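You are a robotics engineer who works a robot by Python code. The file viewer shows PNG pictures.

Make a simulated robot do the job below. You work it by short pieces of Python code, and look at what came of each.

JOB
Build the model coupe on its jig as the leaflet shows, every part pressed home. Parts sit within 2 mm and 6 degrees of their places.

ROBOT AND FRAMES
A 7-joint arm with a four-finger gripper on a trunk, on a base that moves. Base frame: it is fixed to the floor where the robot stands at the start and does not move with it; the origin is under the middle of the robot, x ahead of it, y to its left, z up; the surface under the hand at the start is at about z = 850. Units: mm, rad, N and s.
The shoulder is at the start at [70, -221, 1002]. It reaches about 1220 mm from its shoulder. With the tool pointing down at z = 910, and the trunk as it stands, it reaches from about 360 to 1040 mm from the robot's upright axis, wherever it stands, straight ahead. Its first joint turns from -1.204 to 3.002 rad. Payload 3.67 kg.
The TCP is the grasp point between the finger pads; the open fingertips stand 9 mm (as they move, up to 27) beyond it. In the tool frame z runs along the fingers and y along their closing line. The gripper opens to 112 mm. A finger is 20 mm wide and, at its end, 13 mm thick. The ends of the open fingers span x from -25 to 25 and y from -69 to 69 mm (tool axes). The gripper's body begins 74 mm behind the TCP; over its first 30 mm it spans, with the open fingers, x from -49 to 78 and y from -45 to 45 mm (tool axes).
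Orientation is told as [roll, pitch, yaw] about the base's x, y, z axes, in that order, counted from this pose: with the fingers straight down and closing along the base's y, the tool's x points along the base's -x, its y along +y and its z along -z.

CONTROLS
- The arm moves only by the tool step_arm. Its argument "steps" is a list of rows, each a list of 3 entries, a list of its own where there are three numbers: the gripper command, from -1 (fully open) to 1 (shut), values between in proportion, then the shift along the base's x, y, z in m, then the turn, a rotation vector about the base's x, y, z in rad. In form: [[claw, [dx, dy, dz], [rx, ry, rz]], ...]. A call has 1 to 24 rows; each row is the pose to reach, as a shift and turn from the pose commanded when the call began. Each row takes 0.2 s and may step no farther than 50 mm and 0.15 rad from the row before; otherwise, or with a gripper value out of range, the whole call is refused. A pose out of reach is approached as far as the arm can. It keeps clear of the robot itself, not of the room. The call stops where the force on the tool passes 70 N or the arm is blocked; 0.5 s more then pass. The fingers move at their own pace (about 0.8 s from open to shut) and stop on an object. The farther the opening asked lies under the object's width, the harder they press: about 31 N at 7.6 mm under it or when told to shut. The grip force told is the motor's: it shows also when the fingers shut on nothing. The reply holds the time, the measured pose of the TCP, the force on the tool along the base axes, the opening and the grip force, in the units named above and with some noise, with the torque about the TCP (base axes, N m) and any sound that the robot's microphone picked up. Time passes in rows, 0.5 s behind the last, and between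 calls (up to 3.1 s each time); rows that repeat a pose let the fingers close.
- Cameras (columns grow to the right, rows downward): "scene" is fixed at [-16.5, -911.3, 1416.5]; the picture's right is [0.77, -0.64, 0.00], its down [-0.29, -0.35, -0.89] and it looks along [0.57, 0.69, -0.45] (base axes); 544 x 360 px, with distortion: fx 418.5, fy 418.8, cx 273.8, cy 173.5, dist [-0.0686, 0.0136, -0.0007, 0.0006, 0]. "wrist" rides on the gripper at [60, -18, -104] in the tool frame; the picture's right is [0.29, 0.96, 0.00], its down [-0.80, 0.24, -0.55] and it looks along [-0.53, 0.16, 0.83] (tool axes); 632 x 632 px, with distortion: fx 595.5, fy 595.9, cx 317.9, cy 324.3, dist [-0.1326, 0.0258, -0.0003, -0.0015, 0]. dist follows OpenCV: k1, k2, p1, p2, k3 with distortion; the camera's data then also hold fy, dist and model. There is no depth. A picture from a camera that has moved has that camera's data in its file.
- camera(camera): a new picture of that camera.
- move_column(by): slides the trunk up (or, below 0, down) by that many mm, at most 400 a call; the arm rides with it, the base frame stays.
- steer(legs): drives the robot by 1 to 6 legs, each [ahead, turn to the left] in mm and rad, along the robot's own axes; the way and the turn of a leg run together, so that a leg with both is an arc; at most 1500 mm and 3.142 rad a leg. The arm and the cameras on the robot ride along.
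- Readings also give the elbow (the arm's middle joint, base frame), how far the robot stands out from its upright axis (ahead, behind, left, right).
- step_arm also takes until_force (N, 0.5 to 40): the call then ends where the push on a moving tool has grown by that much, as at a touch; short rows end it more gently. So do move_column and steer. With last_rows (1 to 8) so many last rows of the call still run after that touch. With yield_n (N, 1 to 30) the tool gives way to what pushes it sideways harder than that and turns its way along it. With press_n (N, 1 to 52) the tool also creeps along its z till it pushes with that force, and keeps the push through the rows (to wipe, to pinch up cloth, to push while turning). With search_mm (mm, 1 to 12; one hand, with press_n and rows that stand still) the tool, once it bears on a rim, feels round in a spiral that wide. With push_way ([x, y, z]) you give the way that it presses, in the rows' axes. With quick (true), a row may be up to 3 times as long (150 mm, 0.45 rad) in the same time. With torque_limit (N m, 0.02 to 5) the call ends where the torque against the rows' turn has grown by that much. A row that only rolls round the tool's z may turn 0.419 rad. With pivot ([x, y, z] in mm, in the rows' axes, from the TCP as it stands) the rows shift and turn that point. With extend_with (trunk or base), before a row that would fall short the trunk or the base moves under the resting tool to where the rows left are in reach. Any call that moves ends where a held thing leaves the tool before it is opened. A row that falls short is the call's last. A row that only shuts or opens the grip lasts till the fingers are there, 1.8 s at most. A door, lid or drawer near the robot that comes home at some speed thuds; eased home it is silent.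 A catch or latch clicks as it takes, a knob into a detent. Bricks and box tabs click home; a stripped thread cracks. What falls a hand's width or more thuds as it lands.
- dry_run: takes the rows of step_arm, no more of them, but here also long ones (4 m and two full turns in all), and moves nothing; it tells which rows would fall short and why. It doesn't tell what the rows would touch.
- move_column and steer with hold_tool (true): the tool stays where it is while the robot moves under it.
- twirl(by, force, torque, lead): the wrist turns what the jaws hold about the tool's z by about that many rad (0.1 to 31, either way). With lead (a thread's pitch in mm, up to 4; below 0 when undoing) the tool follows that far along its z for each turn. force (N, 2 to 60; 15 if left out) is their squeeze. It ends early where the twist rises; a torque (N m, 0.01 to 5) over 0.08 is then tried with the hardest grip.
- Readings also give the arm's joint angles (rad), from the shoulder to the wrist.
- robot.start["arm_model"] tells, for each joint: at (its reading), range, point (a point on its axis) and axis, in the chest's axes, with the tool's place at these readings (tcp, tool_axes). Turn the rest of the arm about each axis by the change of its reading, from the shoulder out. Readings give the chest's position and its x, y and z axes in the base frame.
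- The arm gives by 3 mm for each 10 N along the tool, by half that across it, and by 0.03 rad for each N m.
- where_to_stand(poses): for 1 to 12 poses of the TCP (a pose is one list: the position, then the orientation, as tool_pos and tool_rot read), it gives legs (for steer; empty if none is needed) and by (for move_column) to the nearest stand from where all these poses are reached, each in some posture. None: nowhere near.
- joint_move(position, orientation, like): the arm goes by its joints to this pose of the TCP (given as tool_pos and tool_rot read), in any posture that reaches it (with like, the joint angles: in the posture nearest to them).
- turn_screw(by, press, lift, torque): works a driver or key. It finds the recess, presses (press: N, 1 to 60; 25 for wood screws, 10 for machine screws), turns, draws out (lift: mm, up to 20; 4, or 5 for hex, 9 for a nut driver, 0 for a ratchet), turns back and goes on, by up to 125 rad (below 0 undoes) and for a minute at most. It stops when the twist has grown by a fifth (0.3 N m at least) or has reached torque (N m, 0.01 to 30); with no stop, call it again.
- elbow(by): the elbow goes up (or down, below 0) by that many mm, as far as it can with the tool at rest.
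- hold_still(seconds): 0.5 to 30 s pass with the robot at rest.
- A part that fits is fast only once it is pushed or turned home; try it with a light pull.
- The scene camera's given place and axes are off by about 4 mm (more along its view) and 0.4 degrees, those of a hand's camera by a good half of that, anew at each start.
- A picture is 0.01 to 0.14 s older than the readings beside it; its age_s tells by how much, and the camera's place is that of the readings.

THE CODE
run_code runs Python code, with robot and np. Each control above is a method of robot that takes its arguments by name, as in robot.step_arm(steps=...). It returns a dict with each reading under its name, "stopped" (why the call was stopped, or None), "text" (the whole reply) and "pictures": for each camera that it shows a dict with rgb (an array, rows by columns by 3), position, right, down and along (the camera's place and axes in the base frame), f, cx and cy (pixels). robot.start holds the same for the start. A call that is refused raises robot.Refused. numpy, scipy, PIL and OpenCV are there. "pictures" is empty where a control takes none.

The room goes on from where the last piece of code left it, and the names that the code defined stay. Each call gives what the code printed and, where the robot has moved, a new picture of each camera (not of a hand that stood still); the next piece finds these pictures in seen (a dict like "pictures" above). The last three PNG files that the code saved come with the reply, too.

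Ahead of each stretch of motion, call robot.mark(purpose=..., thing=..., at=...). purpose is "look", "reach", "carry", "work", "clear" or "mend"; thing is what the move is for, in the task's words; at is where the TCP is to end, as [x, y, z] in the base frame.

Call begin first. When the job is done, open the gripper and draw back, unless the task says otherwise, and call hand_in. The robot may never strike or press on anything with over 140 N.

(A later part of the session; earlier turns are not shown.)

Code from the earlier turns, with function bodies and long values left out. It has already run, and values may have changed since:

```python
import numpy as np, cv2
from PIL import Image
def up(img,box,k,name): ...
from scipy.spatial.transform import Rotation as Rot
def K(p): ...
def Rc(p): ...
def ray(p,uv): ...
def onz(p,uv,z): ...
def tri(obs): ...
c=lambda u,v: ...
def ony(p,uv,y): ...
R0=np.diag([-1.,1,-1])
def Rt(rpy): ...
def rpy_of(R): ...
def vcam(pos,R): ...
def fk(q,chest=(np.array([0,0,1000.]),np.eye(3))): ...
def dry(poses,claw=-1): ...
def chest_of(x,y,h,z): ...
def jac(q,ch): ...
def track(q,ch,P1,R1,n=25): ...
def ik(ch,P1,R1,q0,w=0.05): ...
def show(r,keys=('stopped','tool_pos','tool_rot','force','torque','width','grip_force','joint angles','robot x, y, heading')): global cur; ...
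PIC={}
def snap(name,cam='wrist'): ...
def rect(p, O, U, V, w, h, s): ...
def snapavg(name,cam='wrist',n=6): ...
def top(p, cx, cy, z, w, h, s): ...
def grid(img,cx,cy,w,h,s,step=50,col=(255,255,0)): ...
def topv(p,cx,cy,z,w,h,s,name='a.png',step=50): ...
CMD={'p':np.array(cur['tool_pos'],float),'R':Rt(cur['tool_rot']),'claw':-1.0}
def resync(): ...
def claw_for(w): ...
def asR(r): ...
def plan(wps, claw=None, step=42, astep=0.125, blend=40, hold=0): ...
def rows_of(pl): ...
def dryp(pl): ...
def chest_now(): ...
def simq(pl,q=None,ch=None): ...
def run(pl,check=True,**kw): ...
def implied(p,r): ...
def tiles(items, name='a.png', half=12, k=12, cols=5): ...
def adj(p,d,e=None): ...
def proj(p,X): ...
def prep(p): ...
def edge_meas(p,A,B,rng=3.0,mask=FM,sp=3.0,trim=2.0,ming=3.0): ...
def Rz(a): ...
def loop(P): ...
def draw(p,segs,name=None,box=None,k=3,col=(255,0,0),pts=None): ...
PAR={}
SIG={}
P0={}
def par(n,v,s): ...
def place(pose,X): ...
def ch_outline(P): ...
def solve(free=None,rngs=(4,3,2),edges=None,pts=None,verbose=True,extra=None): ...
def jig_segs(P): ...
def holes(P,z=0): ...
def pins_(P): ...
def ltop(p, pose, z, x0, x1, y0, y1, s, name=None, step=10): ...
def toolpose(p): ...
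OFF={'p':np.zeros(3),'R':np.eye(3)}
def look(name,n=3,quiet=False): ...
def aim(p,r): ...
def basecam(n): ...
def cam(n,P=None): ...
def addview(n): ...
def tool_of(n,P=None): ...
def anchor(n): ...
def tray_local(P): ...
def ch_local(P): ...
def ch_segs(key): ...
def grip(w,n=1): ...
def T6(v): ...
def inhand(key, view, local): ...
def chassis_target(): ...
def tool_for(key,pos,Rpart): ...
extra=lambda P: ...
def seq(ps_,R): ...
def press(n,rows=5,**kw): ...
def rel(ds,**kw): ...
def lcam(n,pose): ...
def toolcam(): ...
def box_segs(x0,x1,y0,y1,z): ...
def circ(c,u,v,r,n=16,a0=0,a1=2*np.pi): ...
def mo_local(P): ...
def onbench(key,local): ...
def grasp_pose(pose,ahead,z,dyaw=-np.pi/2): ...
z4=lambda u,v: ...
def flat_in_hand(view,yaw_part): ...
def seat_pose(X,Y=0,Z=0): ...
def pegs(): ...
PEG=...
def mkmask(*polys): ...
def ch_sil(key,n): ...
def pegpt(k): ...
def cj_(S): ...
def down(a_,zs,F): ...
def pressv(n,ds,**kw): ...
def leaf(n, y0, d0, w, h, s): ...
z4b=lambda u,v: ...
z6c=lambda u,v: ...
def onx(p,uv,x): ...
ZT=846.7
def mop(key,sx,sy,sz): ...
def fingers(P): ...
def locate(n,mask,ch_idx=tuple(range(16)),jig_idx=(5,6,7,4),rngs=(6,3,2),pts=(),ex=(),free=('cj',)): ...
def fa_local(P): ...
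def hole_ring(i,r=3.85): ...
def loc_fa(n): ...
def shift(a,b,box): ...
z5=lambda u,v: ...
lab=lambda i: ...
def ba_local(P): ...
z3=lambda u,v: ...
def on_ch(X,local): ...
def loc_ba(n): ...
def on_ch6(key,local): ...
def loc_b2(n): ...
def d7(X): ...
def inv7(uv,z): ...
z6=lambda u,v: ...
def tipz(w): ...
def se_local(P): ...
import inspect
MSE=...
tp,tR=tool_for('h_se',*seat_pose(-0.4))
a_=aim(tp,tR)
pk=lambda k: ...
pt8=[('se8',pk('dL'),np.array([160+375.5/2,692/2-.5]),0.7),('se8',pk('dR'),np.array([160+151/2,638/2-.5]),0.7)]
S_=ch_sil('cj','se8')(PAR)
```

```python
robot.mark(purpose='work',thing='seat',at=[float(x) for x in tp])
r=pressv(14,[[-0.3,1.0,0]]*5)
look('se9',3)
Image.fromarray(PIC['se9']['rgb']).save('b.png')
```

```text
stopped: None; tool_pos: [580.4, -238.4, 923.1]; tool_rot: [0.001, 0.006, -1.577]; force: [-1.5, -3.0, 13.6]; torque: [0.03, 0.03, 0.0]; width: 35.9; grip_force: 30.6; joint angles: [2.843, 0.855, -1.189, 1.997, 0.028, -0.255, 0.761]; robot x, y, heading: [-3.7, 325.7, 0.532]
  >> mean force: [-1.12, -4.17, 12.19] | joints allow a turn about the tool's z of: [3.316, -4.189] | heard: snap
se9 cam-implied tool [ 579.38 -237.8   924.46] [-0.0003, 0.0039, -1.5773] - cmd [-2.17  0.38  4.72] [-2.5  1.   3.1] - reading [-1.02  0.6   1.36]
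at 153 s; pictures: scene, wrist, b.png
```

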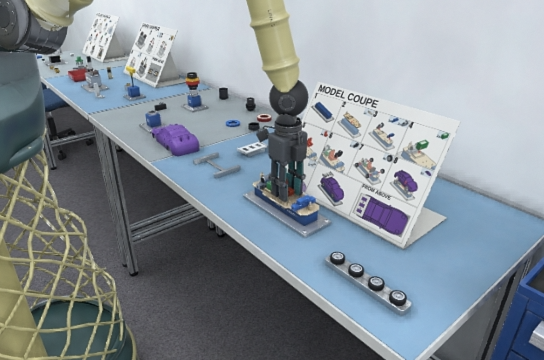

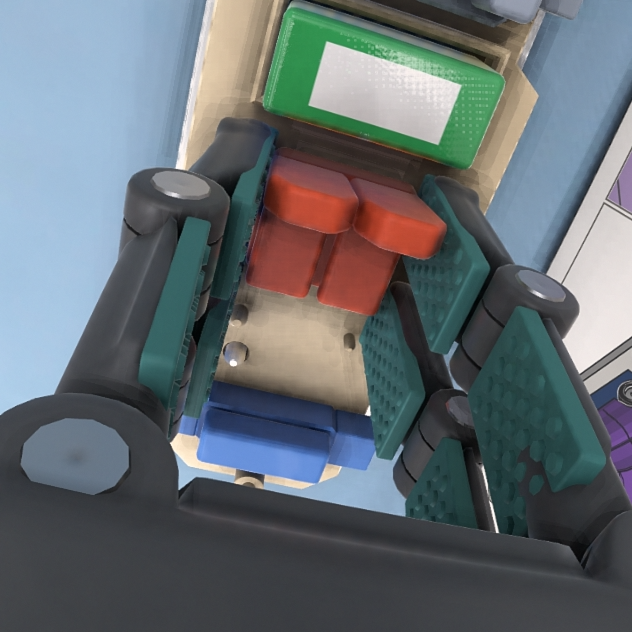

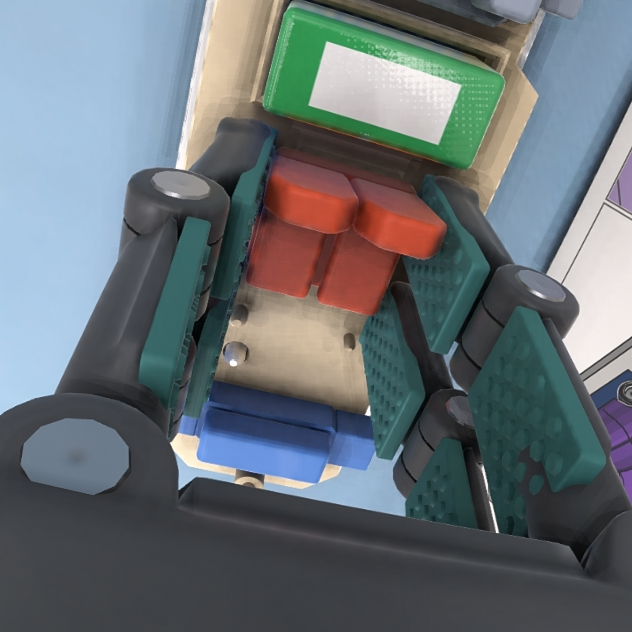

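```python
robot.mark(purpose='work',thing='seat',at=[float(x) for x in tp+[0,0,2]])
r=rel([[0,-0.7,4],[0,-1,8.5],[0,-1,8.5],[0,-1,8.5]])
look('se10',3)
def sidebyside(ns,box,k,name):
    x0,y0,x1,y1=box;Image.fromarray(np.hstack([cv2.resize(PIC[n]['rgb'][y0:y1,x0:x1],None,fx=k,fy=k,interpolation=cv2.INTER_CUBIC) for n in ns])).save(name)
sidebyside(['se9','se10'],(170,0,550,500),2,'a.png')
```

```text
stopped: None; tool_pos: [581.5, -240.4, 924.5]; tool_rot: [-0.001, 0.006, -1.576]; force: [-0.4, -0.5, -1.6]; torque: [-0.04, -0.04, -0.02]; width: 35.9; grip_force: 30.5; joint angles: [2.845, 0.848, -1.192, 2.005, 0.03, -0.253, 0.759]; robot x, y, heading: [-3.7, 325.7, 0.533]
  >> mean force: [-0.28, 0.87, -1.18] | joints allow a turn about the tool's z of: [3.316, -4.014]
se10 cam-implied tool [ 580.28 -238.46  923.21] [-0.0027, 0.0057, -1.5797] - cmd [-1.27  0.73 -5.03] [-0.7  3.4  0.7] - reading [-1.22  1.94 -1.29]
at 154 s; pictures: scene, wrist, a.png
```

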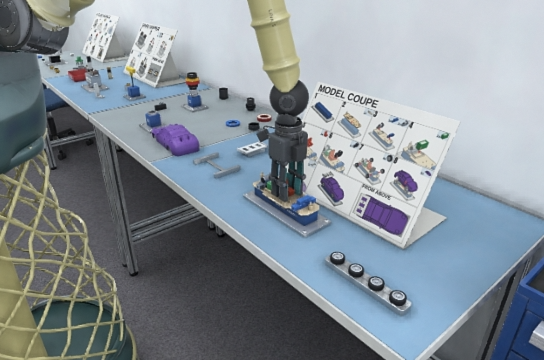

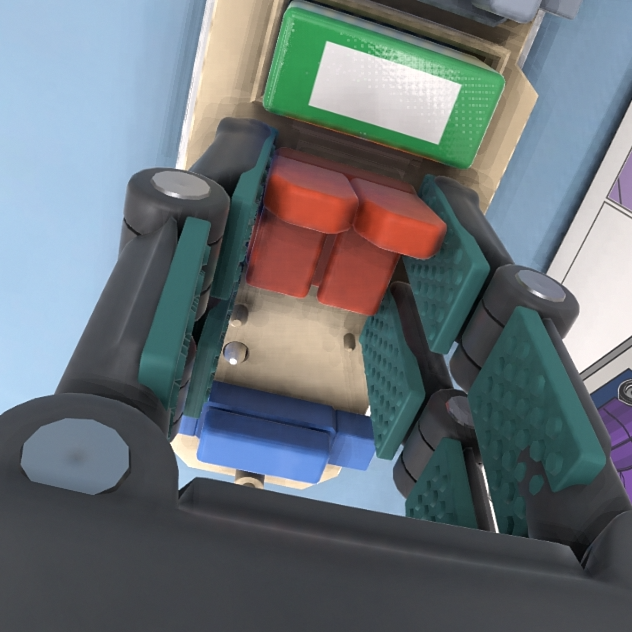

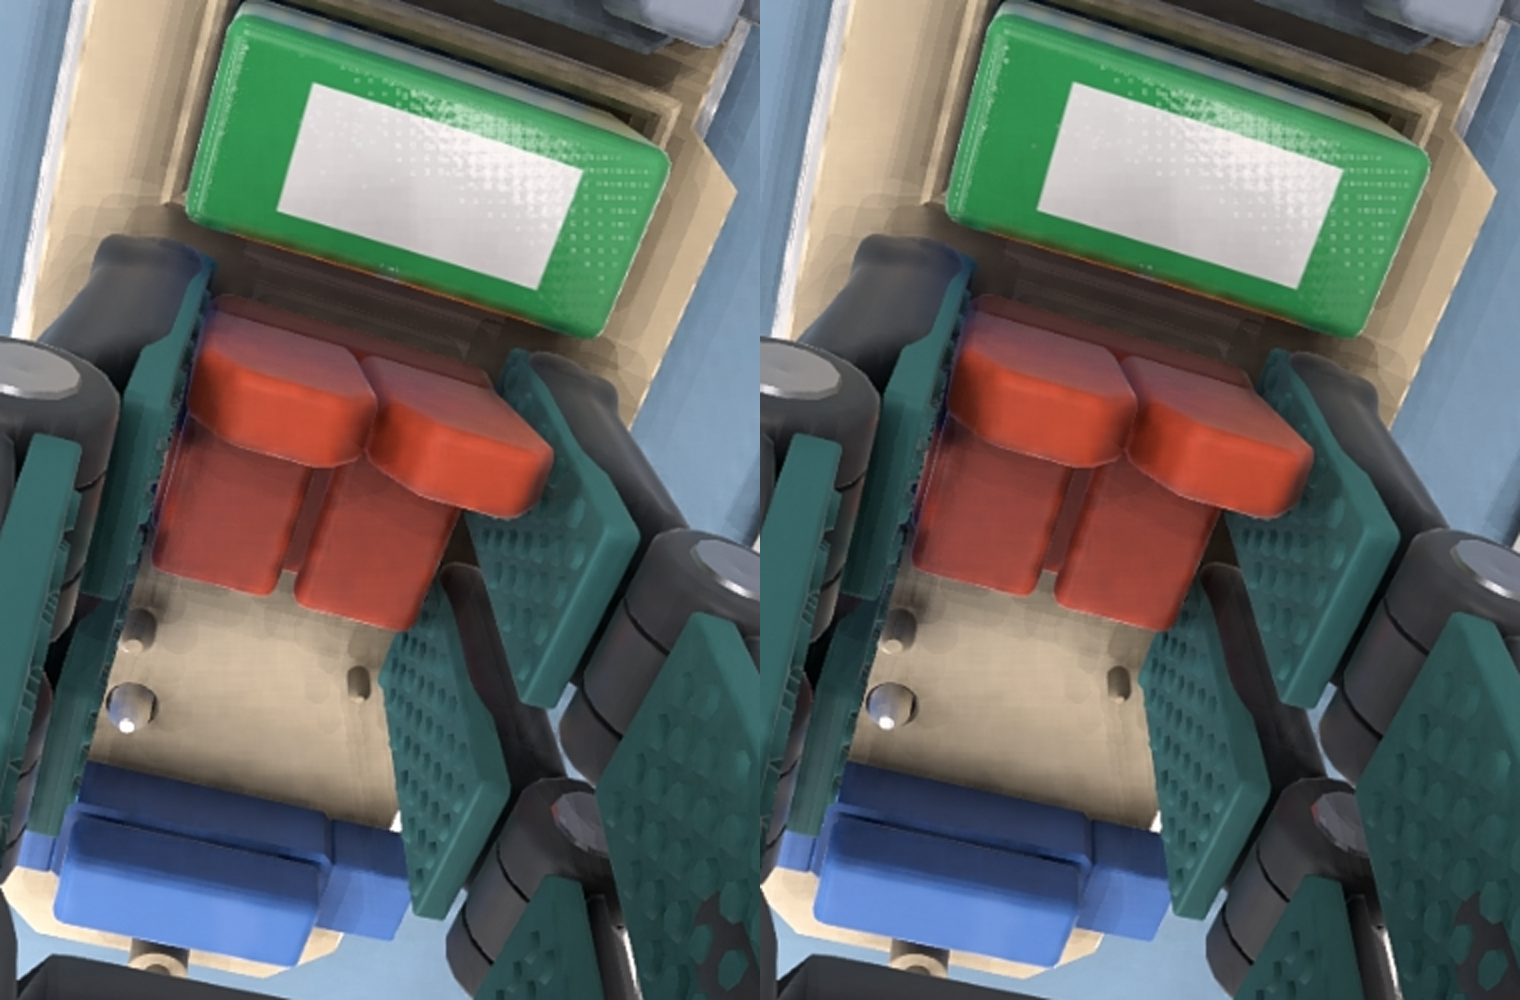

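```python
print(PAR['h_fa'],PAR['h_mo'])
print(list(PIC))
D0=np.array([691,710,858.])
ims=[]
for n in PIC:
    try: p=cam(n)
    except Exception: p=PIC[n]
    d=(D0-np.array(p['position']))@np.array(p['along'])
    if d<=0: continue
    uv=proj(p,[D0])[0]
    H,W=p['rgb'].shape[:2]
    if 0<uv[0]<W and 0<uv[1]<H: print(n,uv,round(d))
```

```text
[-15.67   0.04 -26.84  -0.01  -0.     1.57] [ 15.89  -0.32 -24.88  -0.    -0.     1.57]
['leaf0', 'leaf1', 'scene1', 'over1', 'over2', 'jig1', 'ch1', 'W0', 'tmp', 'ch2', 'ch3', 'ch4', 'ch5', 'ch6', 'ch7', 'ch8', 'ch9', 'ch10', 'cj1', 'mo1', 'mo2', 'mo3', 'mo4', 'mo5', 'mo6', 'mo7', 'mo8', 's2', 'mo9', 'mo10', 'mo11', 'fa1', 'fa2', 'fa3', 'fa4', 'fa5', 'fa6', 'fa7', 'fa8', 'ba1', 'ba2', 'ba3', 'ba4', 'ba5', 'ba6', 'ba7', 'ba8', 'ba9', 'ba10', 'ba11', 'ba12', 'ba13', 'se1', 'se2', 'se3', 'se4', 'se5', 'se6', 'se7', 'se8', 'se9', 'se10']
scene1 [158.33 110.26] 1768
over1 [422.96 386.05] 852
over2 [592.54 316.34] 784
s2 [158.33 110.26] 1768
at 154 s; pictures: none, as the robot has not moved
```

```python
a=cv2.resize(PIC['over1']['rgb'][346:426,383:463],None,fx=8,fy=8,interpolation=cv2.INTER_CUBIC)
b=cv2.resize(PIC['over2']['rgb'][276:356,552:632],None,fx=8,fy=8,interpolation=cv2.INTER_CUBIC)
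Image.fromarray(np.hstack([a,b])).save('a.png')
Image.fromarray(PIC['over1']['rgb']).save('b.png')
Image.fromarray(cv2.resize(PIC['W0']['rgb'],None,fx=2,fy=2,interpolation=cv2.INTER_CUBIC)).save('c.png')
```

```text
at 154 s; pictures: a.png, b.png, c.png
```

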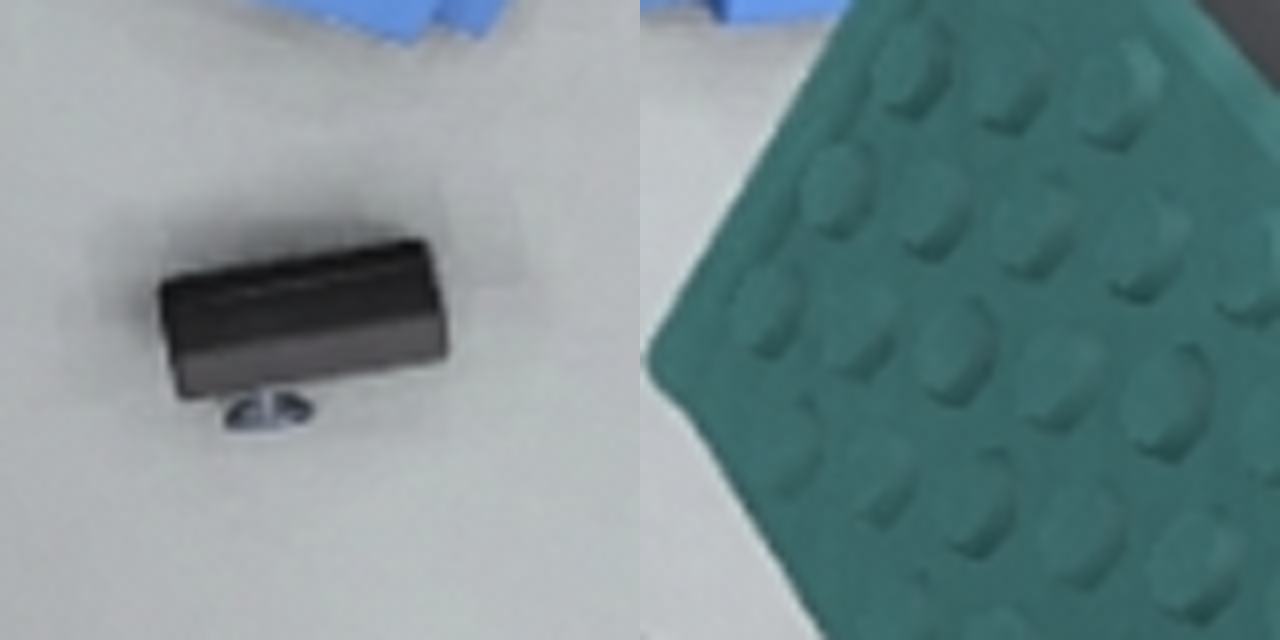

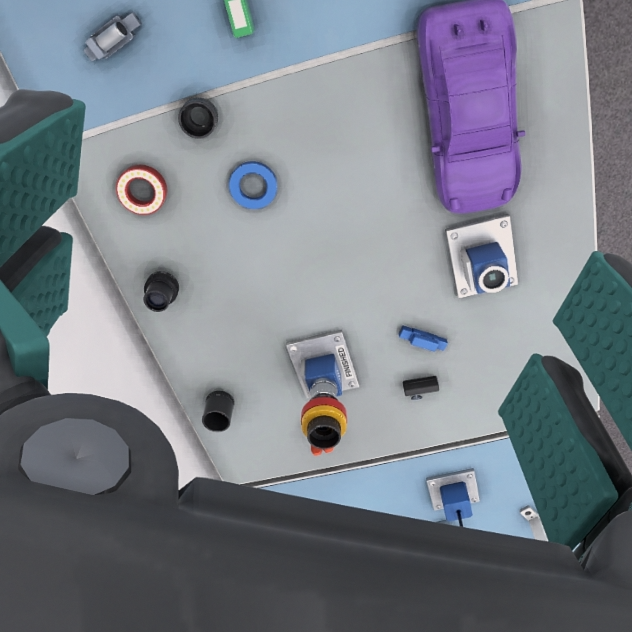

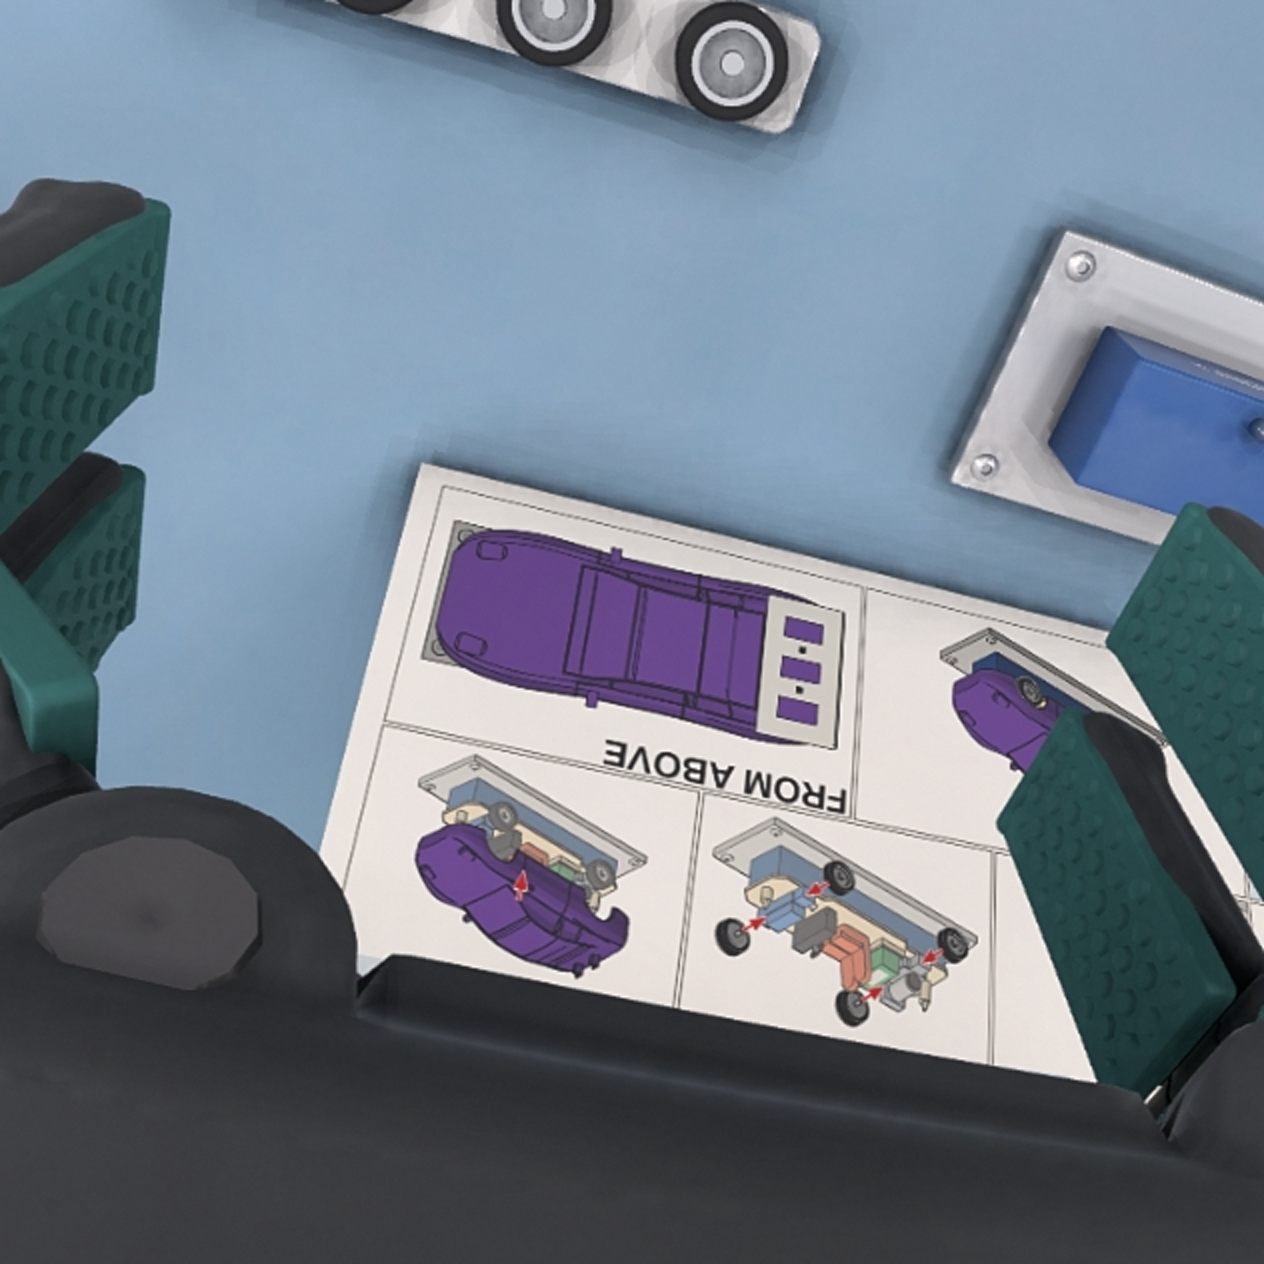

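```python
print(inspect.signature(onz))
c=np.array([(175,362),(442,315),(448,356),(180,399)],float);uv=(c+.5)/8-.5+[383,346]
p=cam('over1') if 'e_over1' in PAR else PIC['over1']
X=np.array([onz(p,u,870) for u in uv]);print(X,X.mean(0),np.arctan2(*(X[0]-X[1]+X[3]-X[2])[[1,0]]))
c=np.array([(160,280),(428,238)],float);uv=(c+.5)/8-.5+[383,346]
X=np.array([onz(p,u,847) for u in uv]);print(X,X.mean(0))
```

```text
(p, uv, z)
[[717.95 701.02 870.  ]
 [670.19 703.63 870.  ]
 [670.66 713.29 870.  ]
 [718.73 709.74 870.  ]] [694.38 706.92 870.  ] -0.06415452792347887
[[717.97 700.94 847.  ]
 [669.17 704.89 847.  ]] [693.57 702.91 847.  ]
at 154 s; pictures: none, as the robot has not moved
```

```python
robot.mark(purpose='clear',thing='seat',at=[580.,-238.,985.])
c_=claw_for(50)
r=robot.step_arm(steps=[[CMD['claw'],[0,0,-0.002],[0,0,0]],[c_,[0,0,-0.002],[0,0,0]],[c_,[0,0,-0.002],[0,0,0]],[c_,[0,0,0.012],[0,0,0]],[c_,[0,0,0.04],[0,0,0]]]);show(r)
CMD['claw']=c_;resync()
CMD['p']=CMD['p']+[0.5,0,0.5]
par('da0',[694,708,ZT,-0.07],[3,3,0.7,0.05])
gp,gr=grasp_pose(PAR['da0'],15,925);print(gp,gr)
robot.mark(purpose='reach',thing='dashboard',at=[float(x) for x in gp])
OFF['p']=np.array([-0.5,0.,1.]);OFF['R']=np.eye(3)
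a_=aim(gp,gr)
pl=plan([((585,-200,1000),CMD['R']),((680,620,1000),a_[1]),((695,715,975),a_[1]),a_],claw=claw_for(66),blend=60,hold=2);print(len(pl))
run(pl)
look('da1',4)
Image.fromarray(cv2.resize(PIC['da1']['rgb'][100:500,130:530],None,fx=3,fy=3,interpolation=cv2.INTER_CUBIC)).save('a.png')
```

```text
stopped: None; tool_pos: [582.0, -242.2, 964.9]; tool_rot: [-0.003, 0.009, -1.579]; force: [0.7, -0.3, -0.5]; torque: [0.01, -0.02, -0.02]; width: 50.1; grip_force: 0.1; joint angles: [2.882, 0.775, -1.222, 2.025, 0.042, -0.311, 0.749]; robot x, y, heading: [-3.7, 325.7, 0.533]
  >> joints allow a turn about the tool's z of: [3.316, -4.014]
[695.05 722.96 925.  ] [0, 0, np.float64(-1.6407963267948966)]
28
stopped: None; tool_pos: [694.4, 726.0, 923.4]; tool_rot: [0.003, -0.006, -1.637]; force: [-0.3, -0.8, -0.9]; torque: [0.01, 0.03, 0.02]; width: 66.3; grip_force: 0.1; joint angles: [2.114, -0.295, 0.084, 1.518, 0.131, -0.578, 2.356]; robot x, y, heading: [-3.7, 325.7, 0.533]
  >> mean force: [0.42, -0.02, -0.18] | joints allow a turn about the tool's z of: [0.524, -6.109]
  err vs cmd [-1.15  3.04 -0.6 ] [-6.2 -2.6  3.8] mrad
da1 cam-implied tool [694.11 726.75 923.96] [0.0029, -0.0067, -1.6356] - cmd [-1.44  3.79 -0.04] [-6.8 -2.4  5.2] - reading [-0.29  0.75  0.56]
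at 164 s; pictures: scene, wrist, a.png
```

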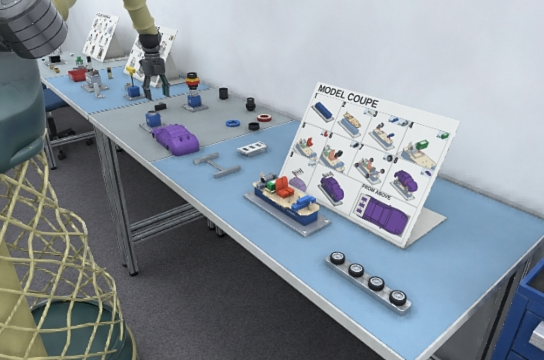

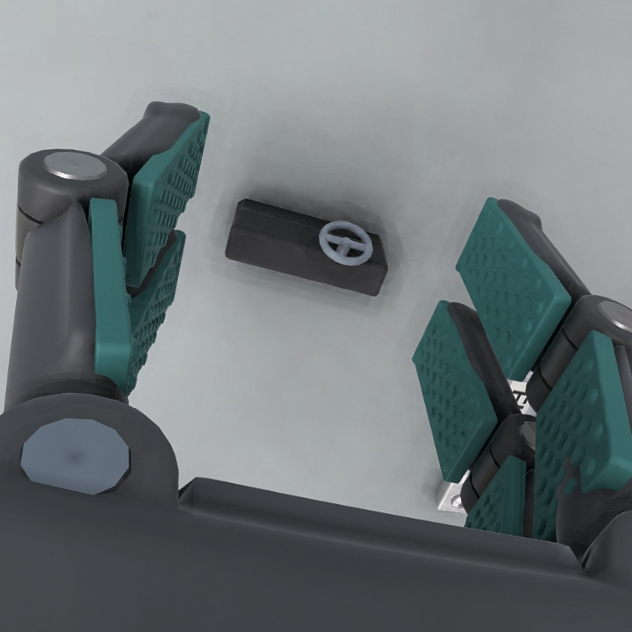

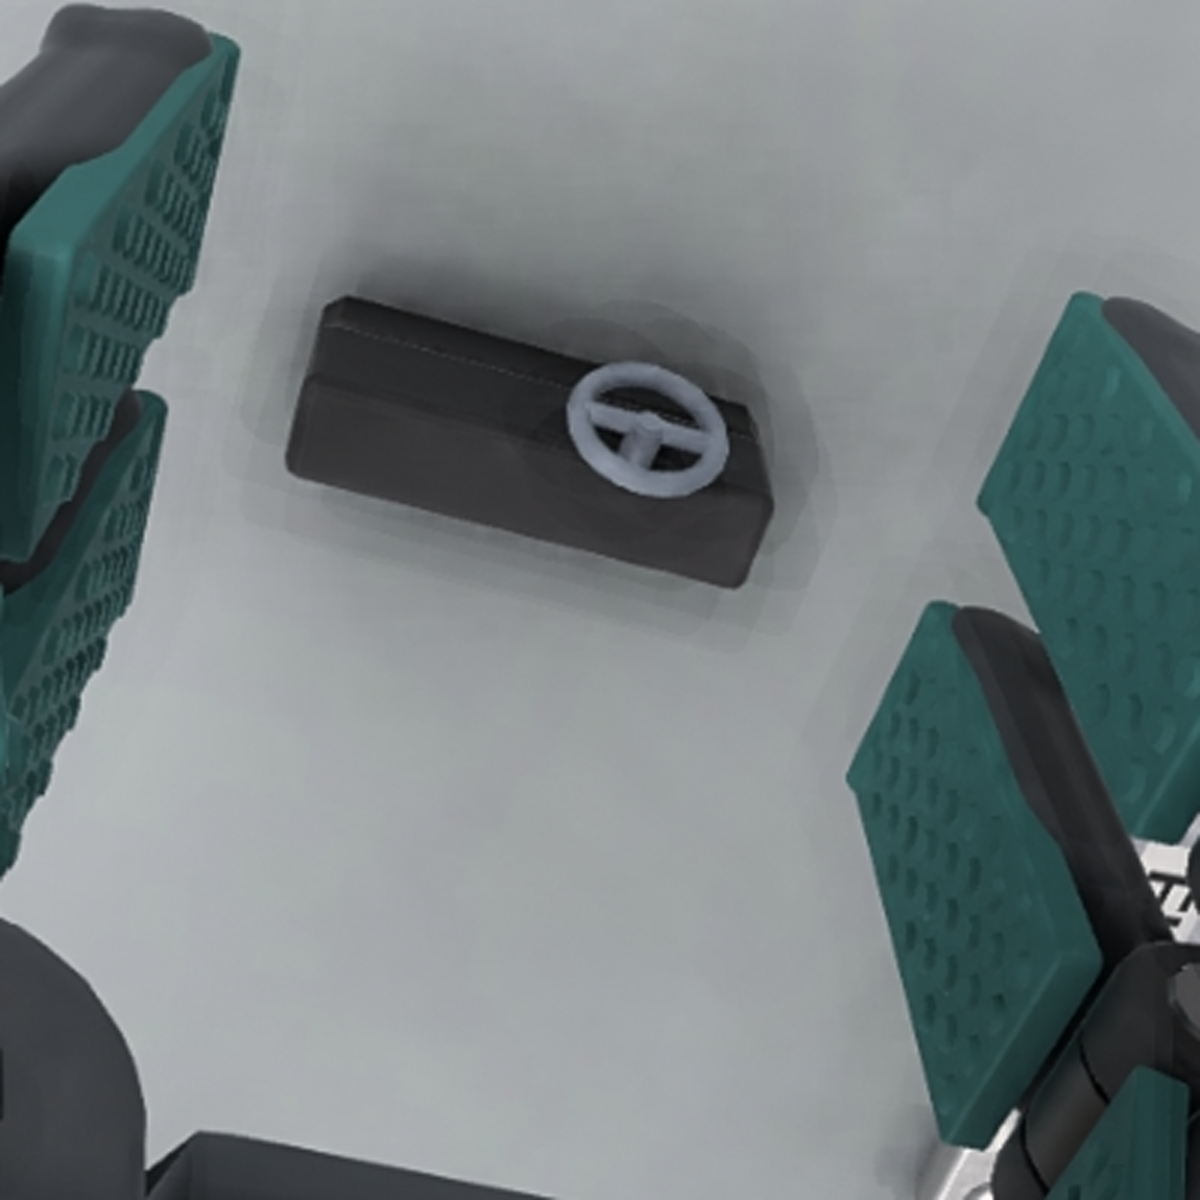

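```python
par('das',[24,6,7,5,-5,24],[1,0.2,2,1.5,1.5,3])
def da_local(P):
    L,w,hb,yr,yf,H=P['das'];A=lambda *a:np.array(a,float);c=0.4
    return [(A(-L+2,w,.1),A(0,w,.1)),(A(-L+2,yf,H-c),A(L-2,yf,H-c)),(A(-L,yr-1.5,H-c),A(-L,yf+1.5,H-c)),(A(L,yr-1.5,H-c),A(L,yf+1.5,H-c)),(A(-L+2,w,hb),A(0,w,hb)),(A(L,w,1),A(L,w,hb-1)),(A(L,yr,hb+3),A(L,yr,H-2)),(A(-L,yr,hb+3),A(-L,yr,H-2)),(A(-L+2,yr,H),A(0,yr,H)),(A(-L,w,1),A(-L,w,hb-1))]
fd=onbench('da0',da_local)
px=lambda u,v:np.array([(u+.5)/3-.5+130,(v+.5)/3-.5+100])
def dpt(f): return lambda P:[place(P['da0'],f(*P['das']))]
ptd=[('da1',dpt(lambda L,w,hb,yr,yf,H:[-L,w,0]),px(346,296),1.),('da1',dpt(lambda L,w,hb,yr,yf,H:[L,w,0]),px(748,406),1.),('da1',dpt(lambda L,w,hb,yr,yf,H:[-L,yf,H]),px(283,472),1.),('da1',dpt(lambda L,w,hb,yr,yf,H:[L,yf,H]),px(741,591),1.),('da1',dpt(lambda L,w,hb,yr,yf,H:[L,yr,H]),px(776,500),1.5),('da1',dpt(lambda L,w,hb,yr,yf,H:[-L,yr,H]),px(305,376),1.5),('da1',dpt(lambda L,w,hb,yr,yf,H:[-L,w,hb]),px(324,320),1.5)]
solve(free=['da0','das'],rngs=(2,),edges=[],pts=ptd,verbose=2)
draw(cam('da1'),fd(PAR),'a.png',(200,170,420,320),5)
```

```text
edges []
pts [('da1', [-3.4, -1.2]), ('da1', [0.7, 0.2]), ('da1', [1.6, 0.5]), ('da1', [-0.6, -0.2]), ('da1', [-0.2, 0.6]), ('da1', [2.0, 0.5]), ('da1', [1.3, 0.1])]
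da0 [694.1626, 706.3297, 846.7219, -0.066] +- [0.178, 0.426, 0.693, 0.006]
das [23.8, 5.94, 7.69, 7.03, -3.82, 24.35] +- [0.195, 0.197, 1.109, 0.645, 0.677, 1.165]
at 164 s; pictures: a.png
```

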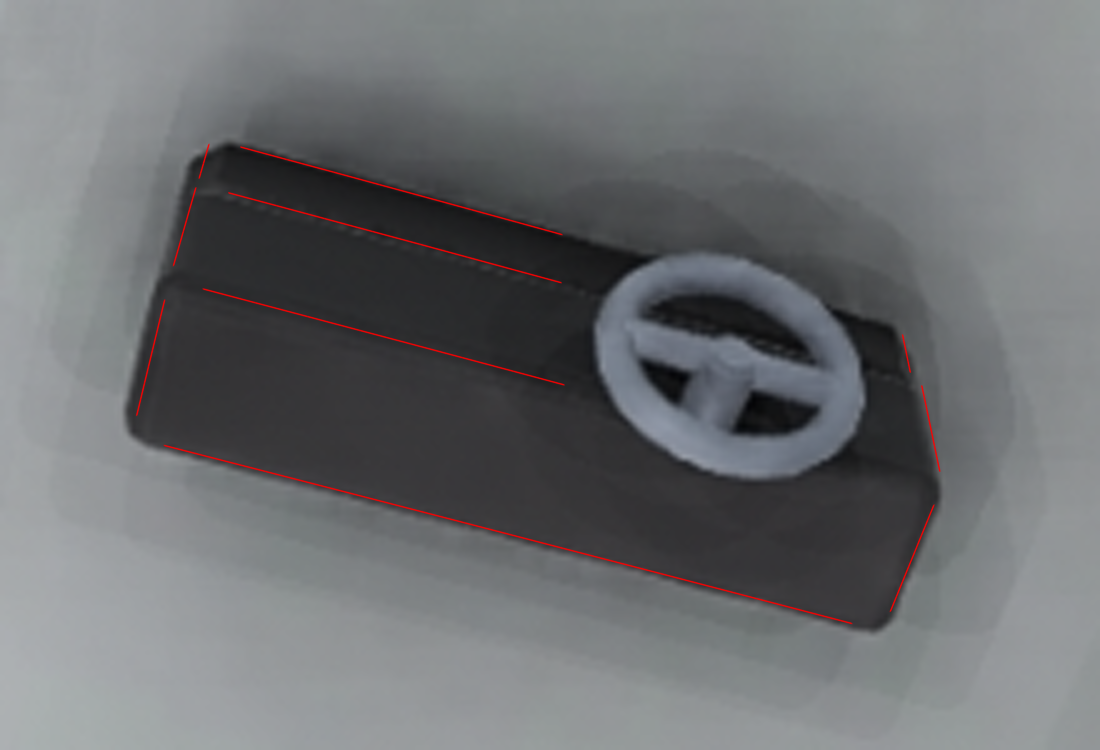

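```python
Mda=mkmask([(0,0),(212,0),(212,130),(185,260),(140,400),(0,420)],[(455,270),(490,190),(632,150),(632,632),(410,632),(410,355),(440,295)],[(0,400),(632,500),(632,632),(0,632)])
solve(free=['da0','das'],rngs=(4,3,2),edges=[('da1',fd,[0,1,2,3,5],Mda)],pts=ptd[1:2]+ptd[4:])
gp,gr=grasp_pose(PAR['da0'],15,880);print(gp,gr)
assert abs(gp[1]-721.5)<2
robot.mark(purpose='reach',thing='dashboard',at=[float(x) for x in gp])
OFF['p']=np.array([-0.8,0.8,1.2]);OFF['R']=Rot.from_rotvec([-0.003,0,0.003]).as_matrix()
a_=aim(gp,gr)
run([(claw_for(62),a_[0]+[0,0,z],a_[1]) for z in (28,10,2,0,0)],check=False)
look('da2',4)
draw(cam('da2'),fd(PAR),'a.png',(150,170,450,420),4)
```

```text
edges [('da1', 87, 0.06)]
pts 0.67
da0 [693.7949, 706.5059, 846.7463, -0.0653] +- [0.084, 0.362, 0.693, 0.004]
das [24.15, 5.93, 7.86, 7.33, -3.72, 25.35] +- [0.115, 0.196, 1.012, 0.427, 0.311, 0.478]
[694.77 721.47 880.  ] [0, 0, np.float64(-1.6361010692007798)]
stopped: None; tool_pos: [692.9, 724.9, 880.3]; tool_rot: [0.003, -0.006, -1.637]; force: [0.7, -0.8, -0.2]; torque: [-0.01, 0.0, -0.03]; width: 62.6; grip_force: 0.1; joint angles: [2.047, -0.293, 0.079, 1.496, 0.112, -0.534, 2.37]; robot x, y, heading: [-3.7, 325.7, 0.533]
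  >> joints allow a turn about the tool's z of: [0.873, -6.109]
  err vs cmd [-2.67  4.23  1.5 ] [-9.2 -2.6  2.1] mrad
da2 cam-implied tool [691.93 725.59 881.71] [0.0021, -0.0061, -1.6372] - cmd [-3.64  4.92  2.91] [-9.3 -1.7  1.9] - reading [-0.97  0.69  1.41]
at 165 s; pictures: scene, wrist, a.png
```

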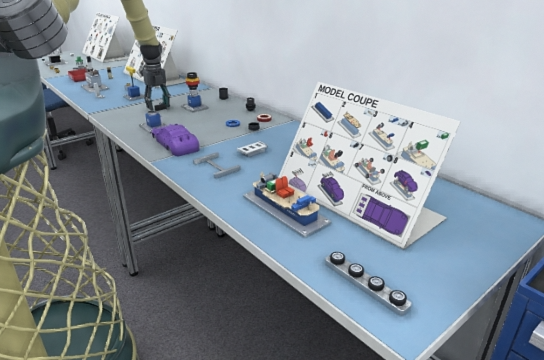

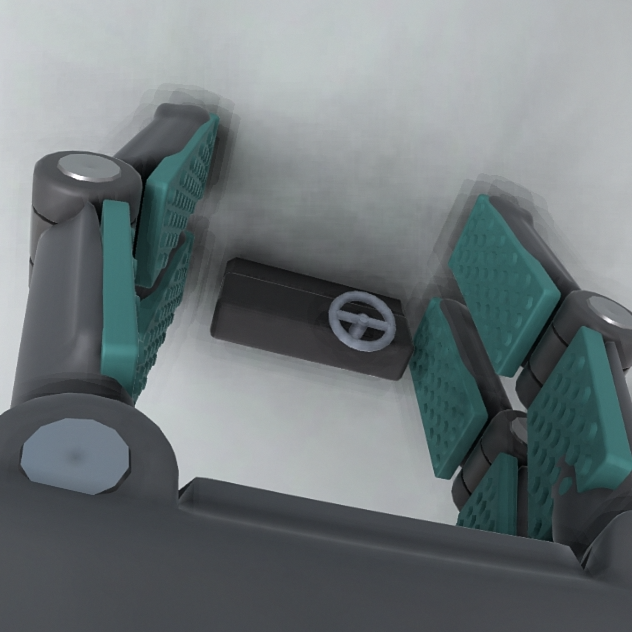

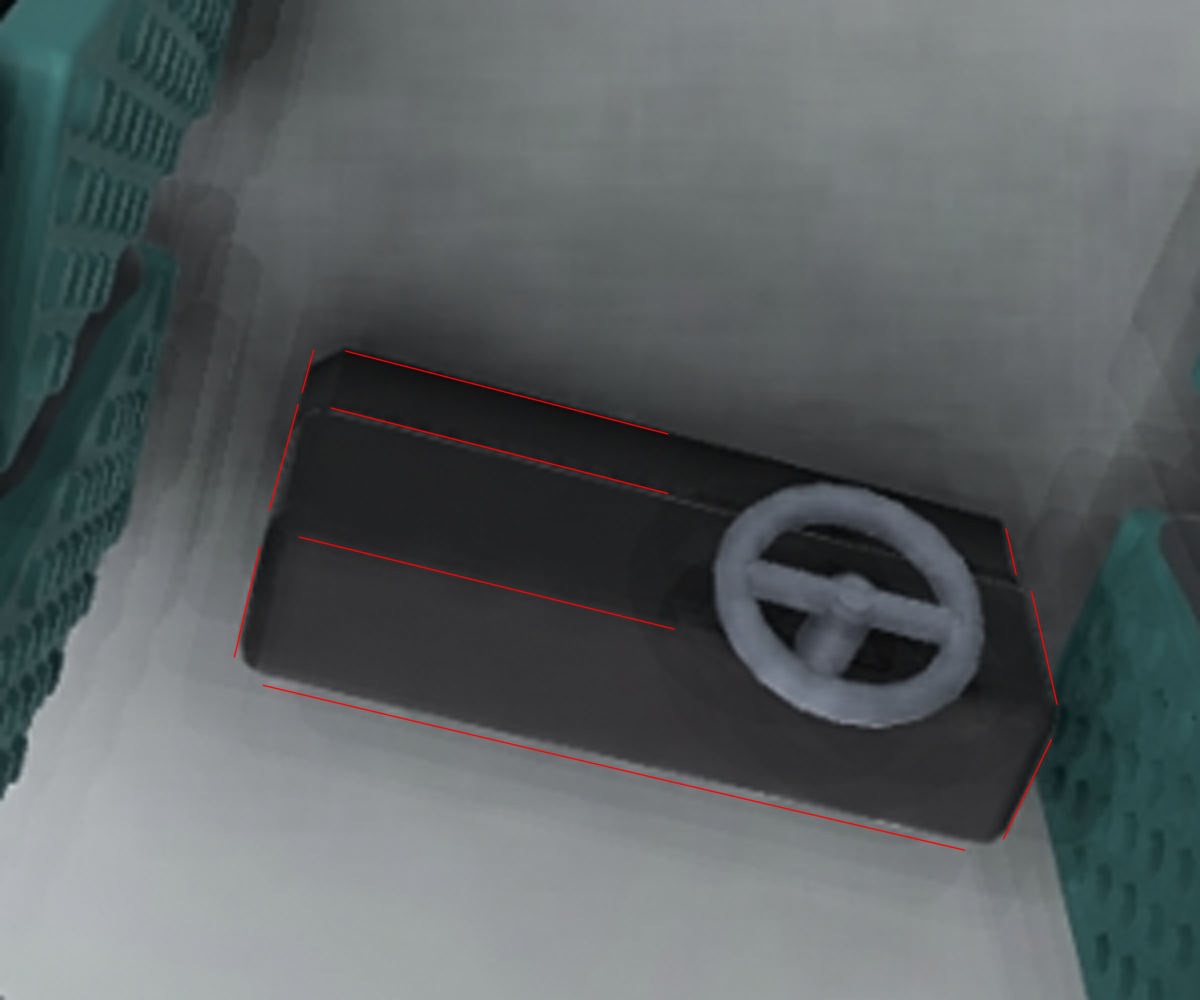

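```python
Mda2=mkmask([(0,0),(222,0),(222,130),(197,260),(150,400),(0,420)],[(445,260),(480,190),(632,150),(632,632),(411,632),(411,345),(428,295)],[(0,400),(632,500),(632,632),(0,632)])
P0['das'][0]=24;SIG['das'][0]=0.15
solve(free=['da0','das','e_da1','e_da2'],rngs=(5,3,2),edges=[('da1',fd,[0,1,2,3,5],Mda),('da2',fd,[0,1,2,3,5,6],Mda2)],pts=ptd[1:2]+ptd[4:])
anchor('da2')
gp,gr=grasp_pose(PAR['da0'],15,880);print(gp,gr,tool_of('da2')[0]-gp)
draw(cam('da2'),fd(PAR),'a.png',(190,230,440,400),4)
```

```text
edges [('da1', 86, 0.33), ('da2', 113, 0.29)]
pts 1.22
da0 [693.7627, 706.4852, 846.626, -0.0682] +- [0.384, 0.516, 0.58, 0.003]
das [24.06, 5.92, 7.76, 7.1, -3.17, 25.72] +- [0.094, 0.196, 1.008, 0.235, 0.239, 0.262]
anchor da2 [692.64 725.17 881.21] [0.003, -0.0055, -1.6372] off [-2.94  4.5   2.41]
[694.78 721.45 880.  ] [0, 0, np.float64(-1.6389735949538178)] [-2.15  3.72  1.21]
at 165 s; pictures: a.png
```

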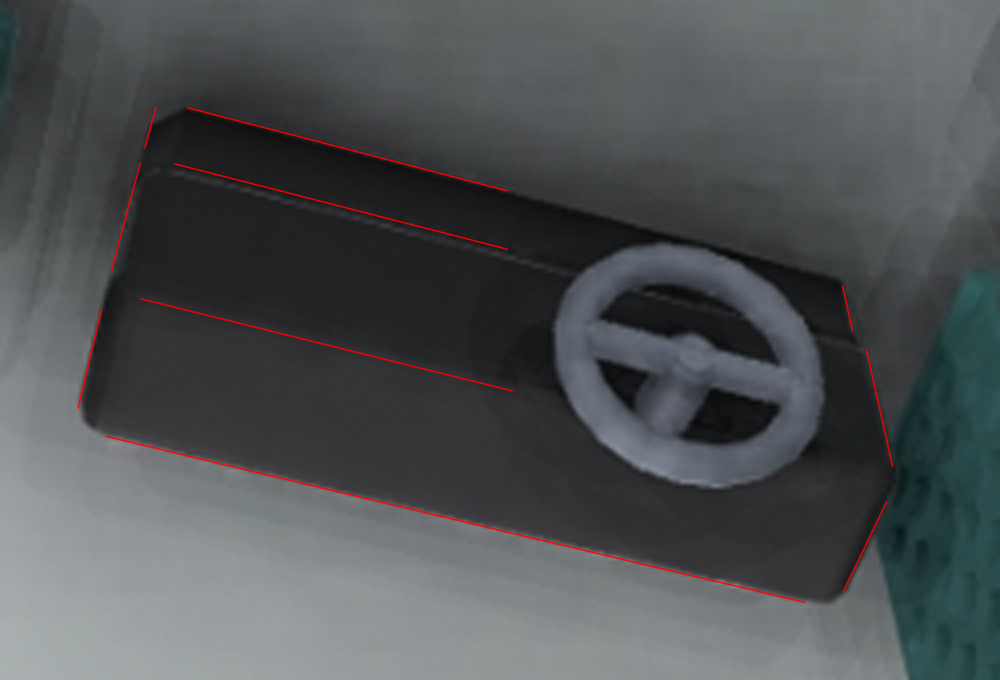

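```python
tgt=CMD['p']+np.array([1.8,-2.6,-0.8])
run(seq([tgt,tgt],CMD['R']),check=False)
grip(37)
look('da3',4)
fl=flat_in_hand('da3',PAR['da0'][3]);print(fl)
Pt,Rt_=tool_of('da3');U=Rt_@R0.T;t0=U.T@(PAR['da0'][:3]-Pt);print(t0)
par('h_da',[t0[0],0,t0[2],fl[0],fl[1],np.pi/2],[2,0.3,0.7,0.003,0.003,0.02])
fh=inhand('h_da','da3',da_local)
draw(cam('da3'),fh(PAR),'a.png',(190,210,440,400),4)
```

```text
stopped: None; tool_pos: [695.6, 721.8, 879.6]; tool_rot: [0.003, -0.006, -1.637]; force: [0.1, 0.6, 0.0]; torque: [0.06, -0.03, 0.01]; width: 62.6; grip_force: 0.1; joint angles: [2.044, -0.29, 0.075, 1.492, 0.112, -0.534, 2.367]; robot x, y, heading: [-3.7, 325.7, 0.533]
  >> joints allow a turn about the tool's z of: [0.873, -6.109]
  err vs cmd [-1.77  3.73  1.6 ] [-9.2 -2.6  2.1] mrad
stopped: None; tool_pos: [695.1, 722.4, 878.8]; tool_rot: [0.002, -0.006, -1.637]; force: [-0.6, 0.0, 0.4]; torque: [0.01, 0.02, 0.0]; width: 49.9; grip_force: 30.8; joint angles: [2.044, -0.288, 0.075, 1.496, 0.112, -0.532, 2.367]; robot x, y, heading: [-3.7, 325.7, 0.533]
  >> mean force: [0.09, 0.24, 0.44] | joints allow a turn about the tool's z of: [0.873, -6.109]
da3 cam-implied tool [694.78 721.99 878.56] [0.0017, -0.0054, -1.6359] - cmd [-2.6   3.92  0.56] [-8.5 -1.3  3.2] - reading [-0.32 -0.41 -0.24]
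[0.01 0.   1.57]
[ 15.68  -0.27 -32.2 ]
at 167 s; pictures: scene, wrist, a.png
```

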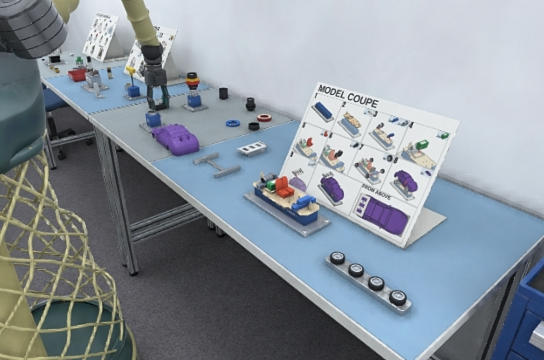

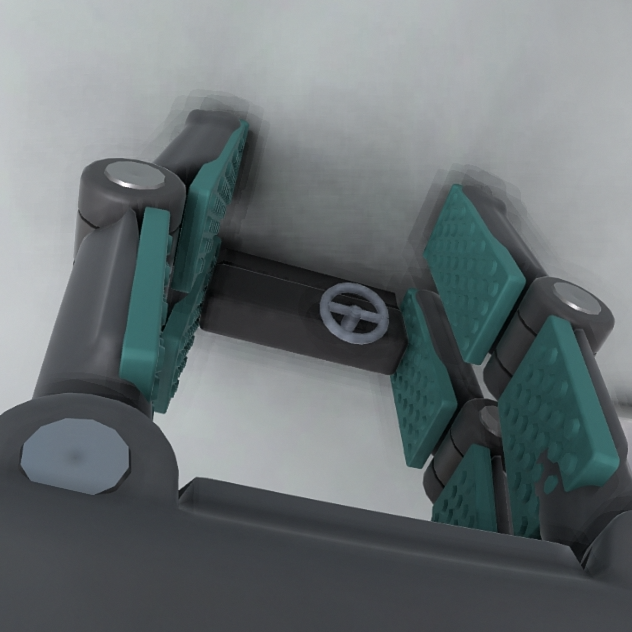

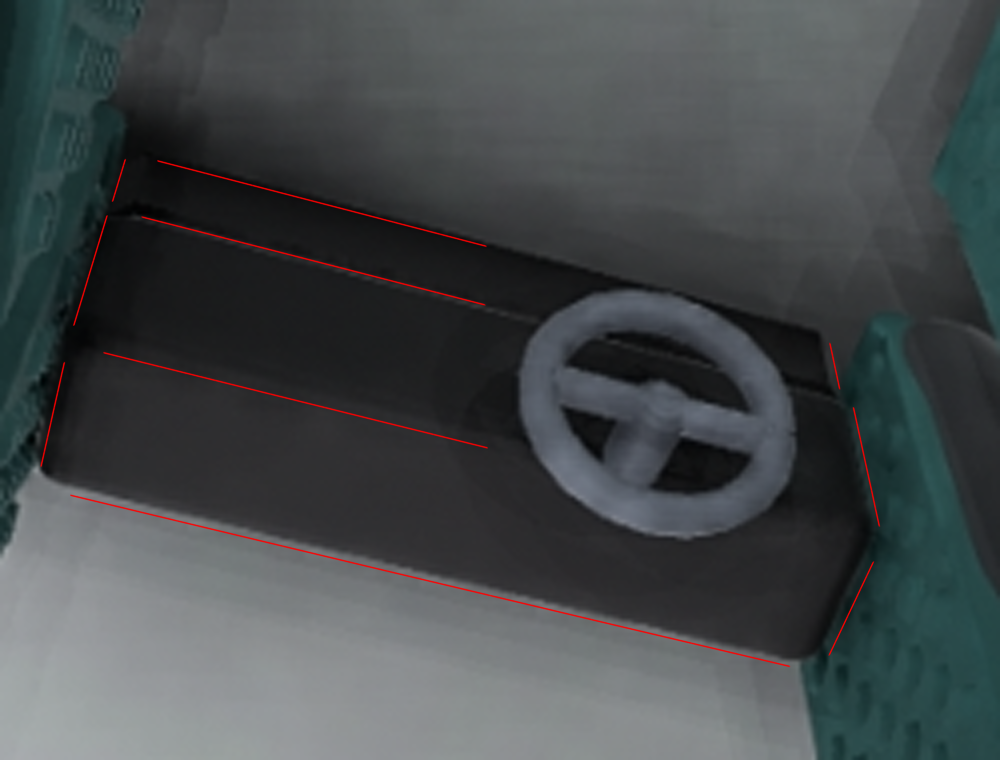

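```python
Mda3=mkmask([(0,0),(250,0),(250,130),(222,260),(200,330),(170,420),(0,420)],[(420,250),(455,180),(632,150),(632,632),(389,632),(389,378),(407,345),(402,287)],[(0,400),(632,500),(632,632),(0,632)])
solve(free=['h_da'],rngs=(5,3,2),edges=[('da3',fh,[0,1,3,5],Mda3)],pts=[],verbose=2)
print(np.round(PAR['h_da'],4).tolist())
tp,tR=tool_for('h_da',*seat_pose(34.6));print(tp,np.round(rpy_of(tR),4).tolist())
robot.mark(purpose='carry',thing='dashboard',at=[float(x) for x in tp])
OFF['p']=np.array([-1.5,0.,2.]);OFF['R']=Rot.from_rotvec([-0.002,0.003,0.003]).as_matrix()
a_=aim(tp+[0,0,34],tR)
pl=plan([(CMD['p']+[0,0,110],CMD['R']),((600,300,1010),a_[1]),(a_[0]+[0,0,50],a_[1]),(a_[0],a_[1])],blend=60,hold=2)
print(len(pl))
run(pl)
look('da4',4)
S_=ch_sil('cj','da4')(PAR)
draw(cam('da4'),list(S_[:20])+list(hole_ring(1)(PAR))+list(inhand('h_da','da4',da_local)(PAR)),'a.png',(140,0,560,500),2,pts=pegs())
```

```text
edges [('da3', 92, 0.06)]
h_da [15.91, -0.44, -33.23, 0.01, 0.0, 1.57] +- [0.22, 0.151, 0.368, 0.003, 0.003, 0.004]
[15.9122, -0.4428, -33.2294, 0.0052, 0.0018, 1.5663]
[ 580.67 -251.43  923.24] [0.0018, -0.0052, -1.5656]
31
stopped: None; tool_pos: [580.5, -245.9, 960.8]; tool_rot: [0.008, -0.009, -1.566]; force: [0.3, 0.0, 0.2]; torque: [0.01, 0.04, -0.02]; width: 49.9; grip_force: 30.5; joint angles: [2.883, 0.782, -1.227, 2.026, 0.035, -0.286, 0.737]; robot x, y, heading: [-3.7, 325.7, 0.533]
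  >> mean force: [-0.08, 0.3, -0.04] | joints allow a turn about the tool's z of: [3.316, -4.014]
  err vs cmd [-1.67  5.53  5.56] [-5.7 -3.2  2.6] mrad
da4 cam-implied tool [ 579.64 -246.15  962.41] [0.0081, -0.0109, -1.566] - cmd [-2.53  5.28  7.17] [-7.6 -3.3  2.6] - reading [-0.86 -0.25  1.61]
at 175 s; pictures: scene, wrist, a.png
```

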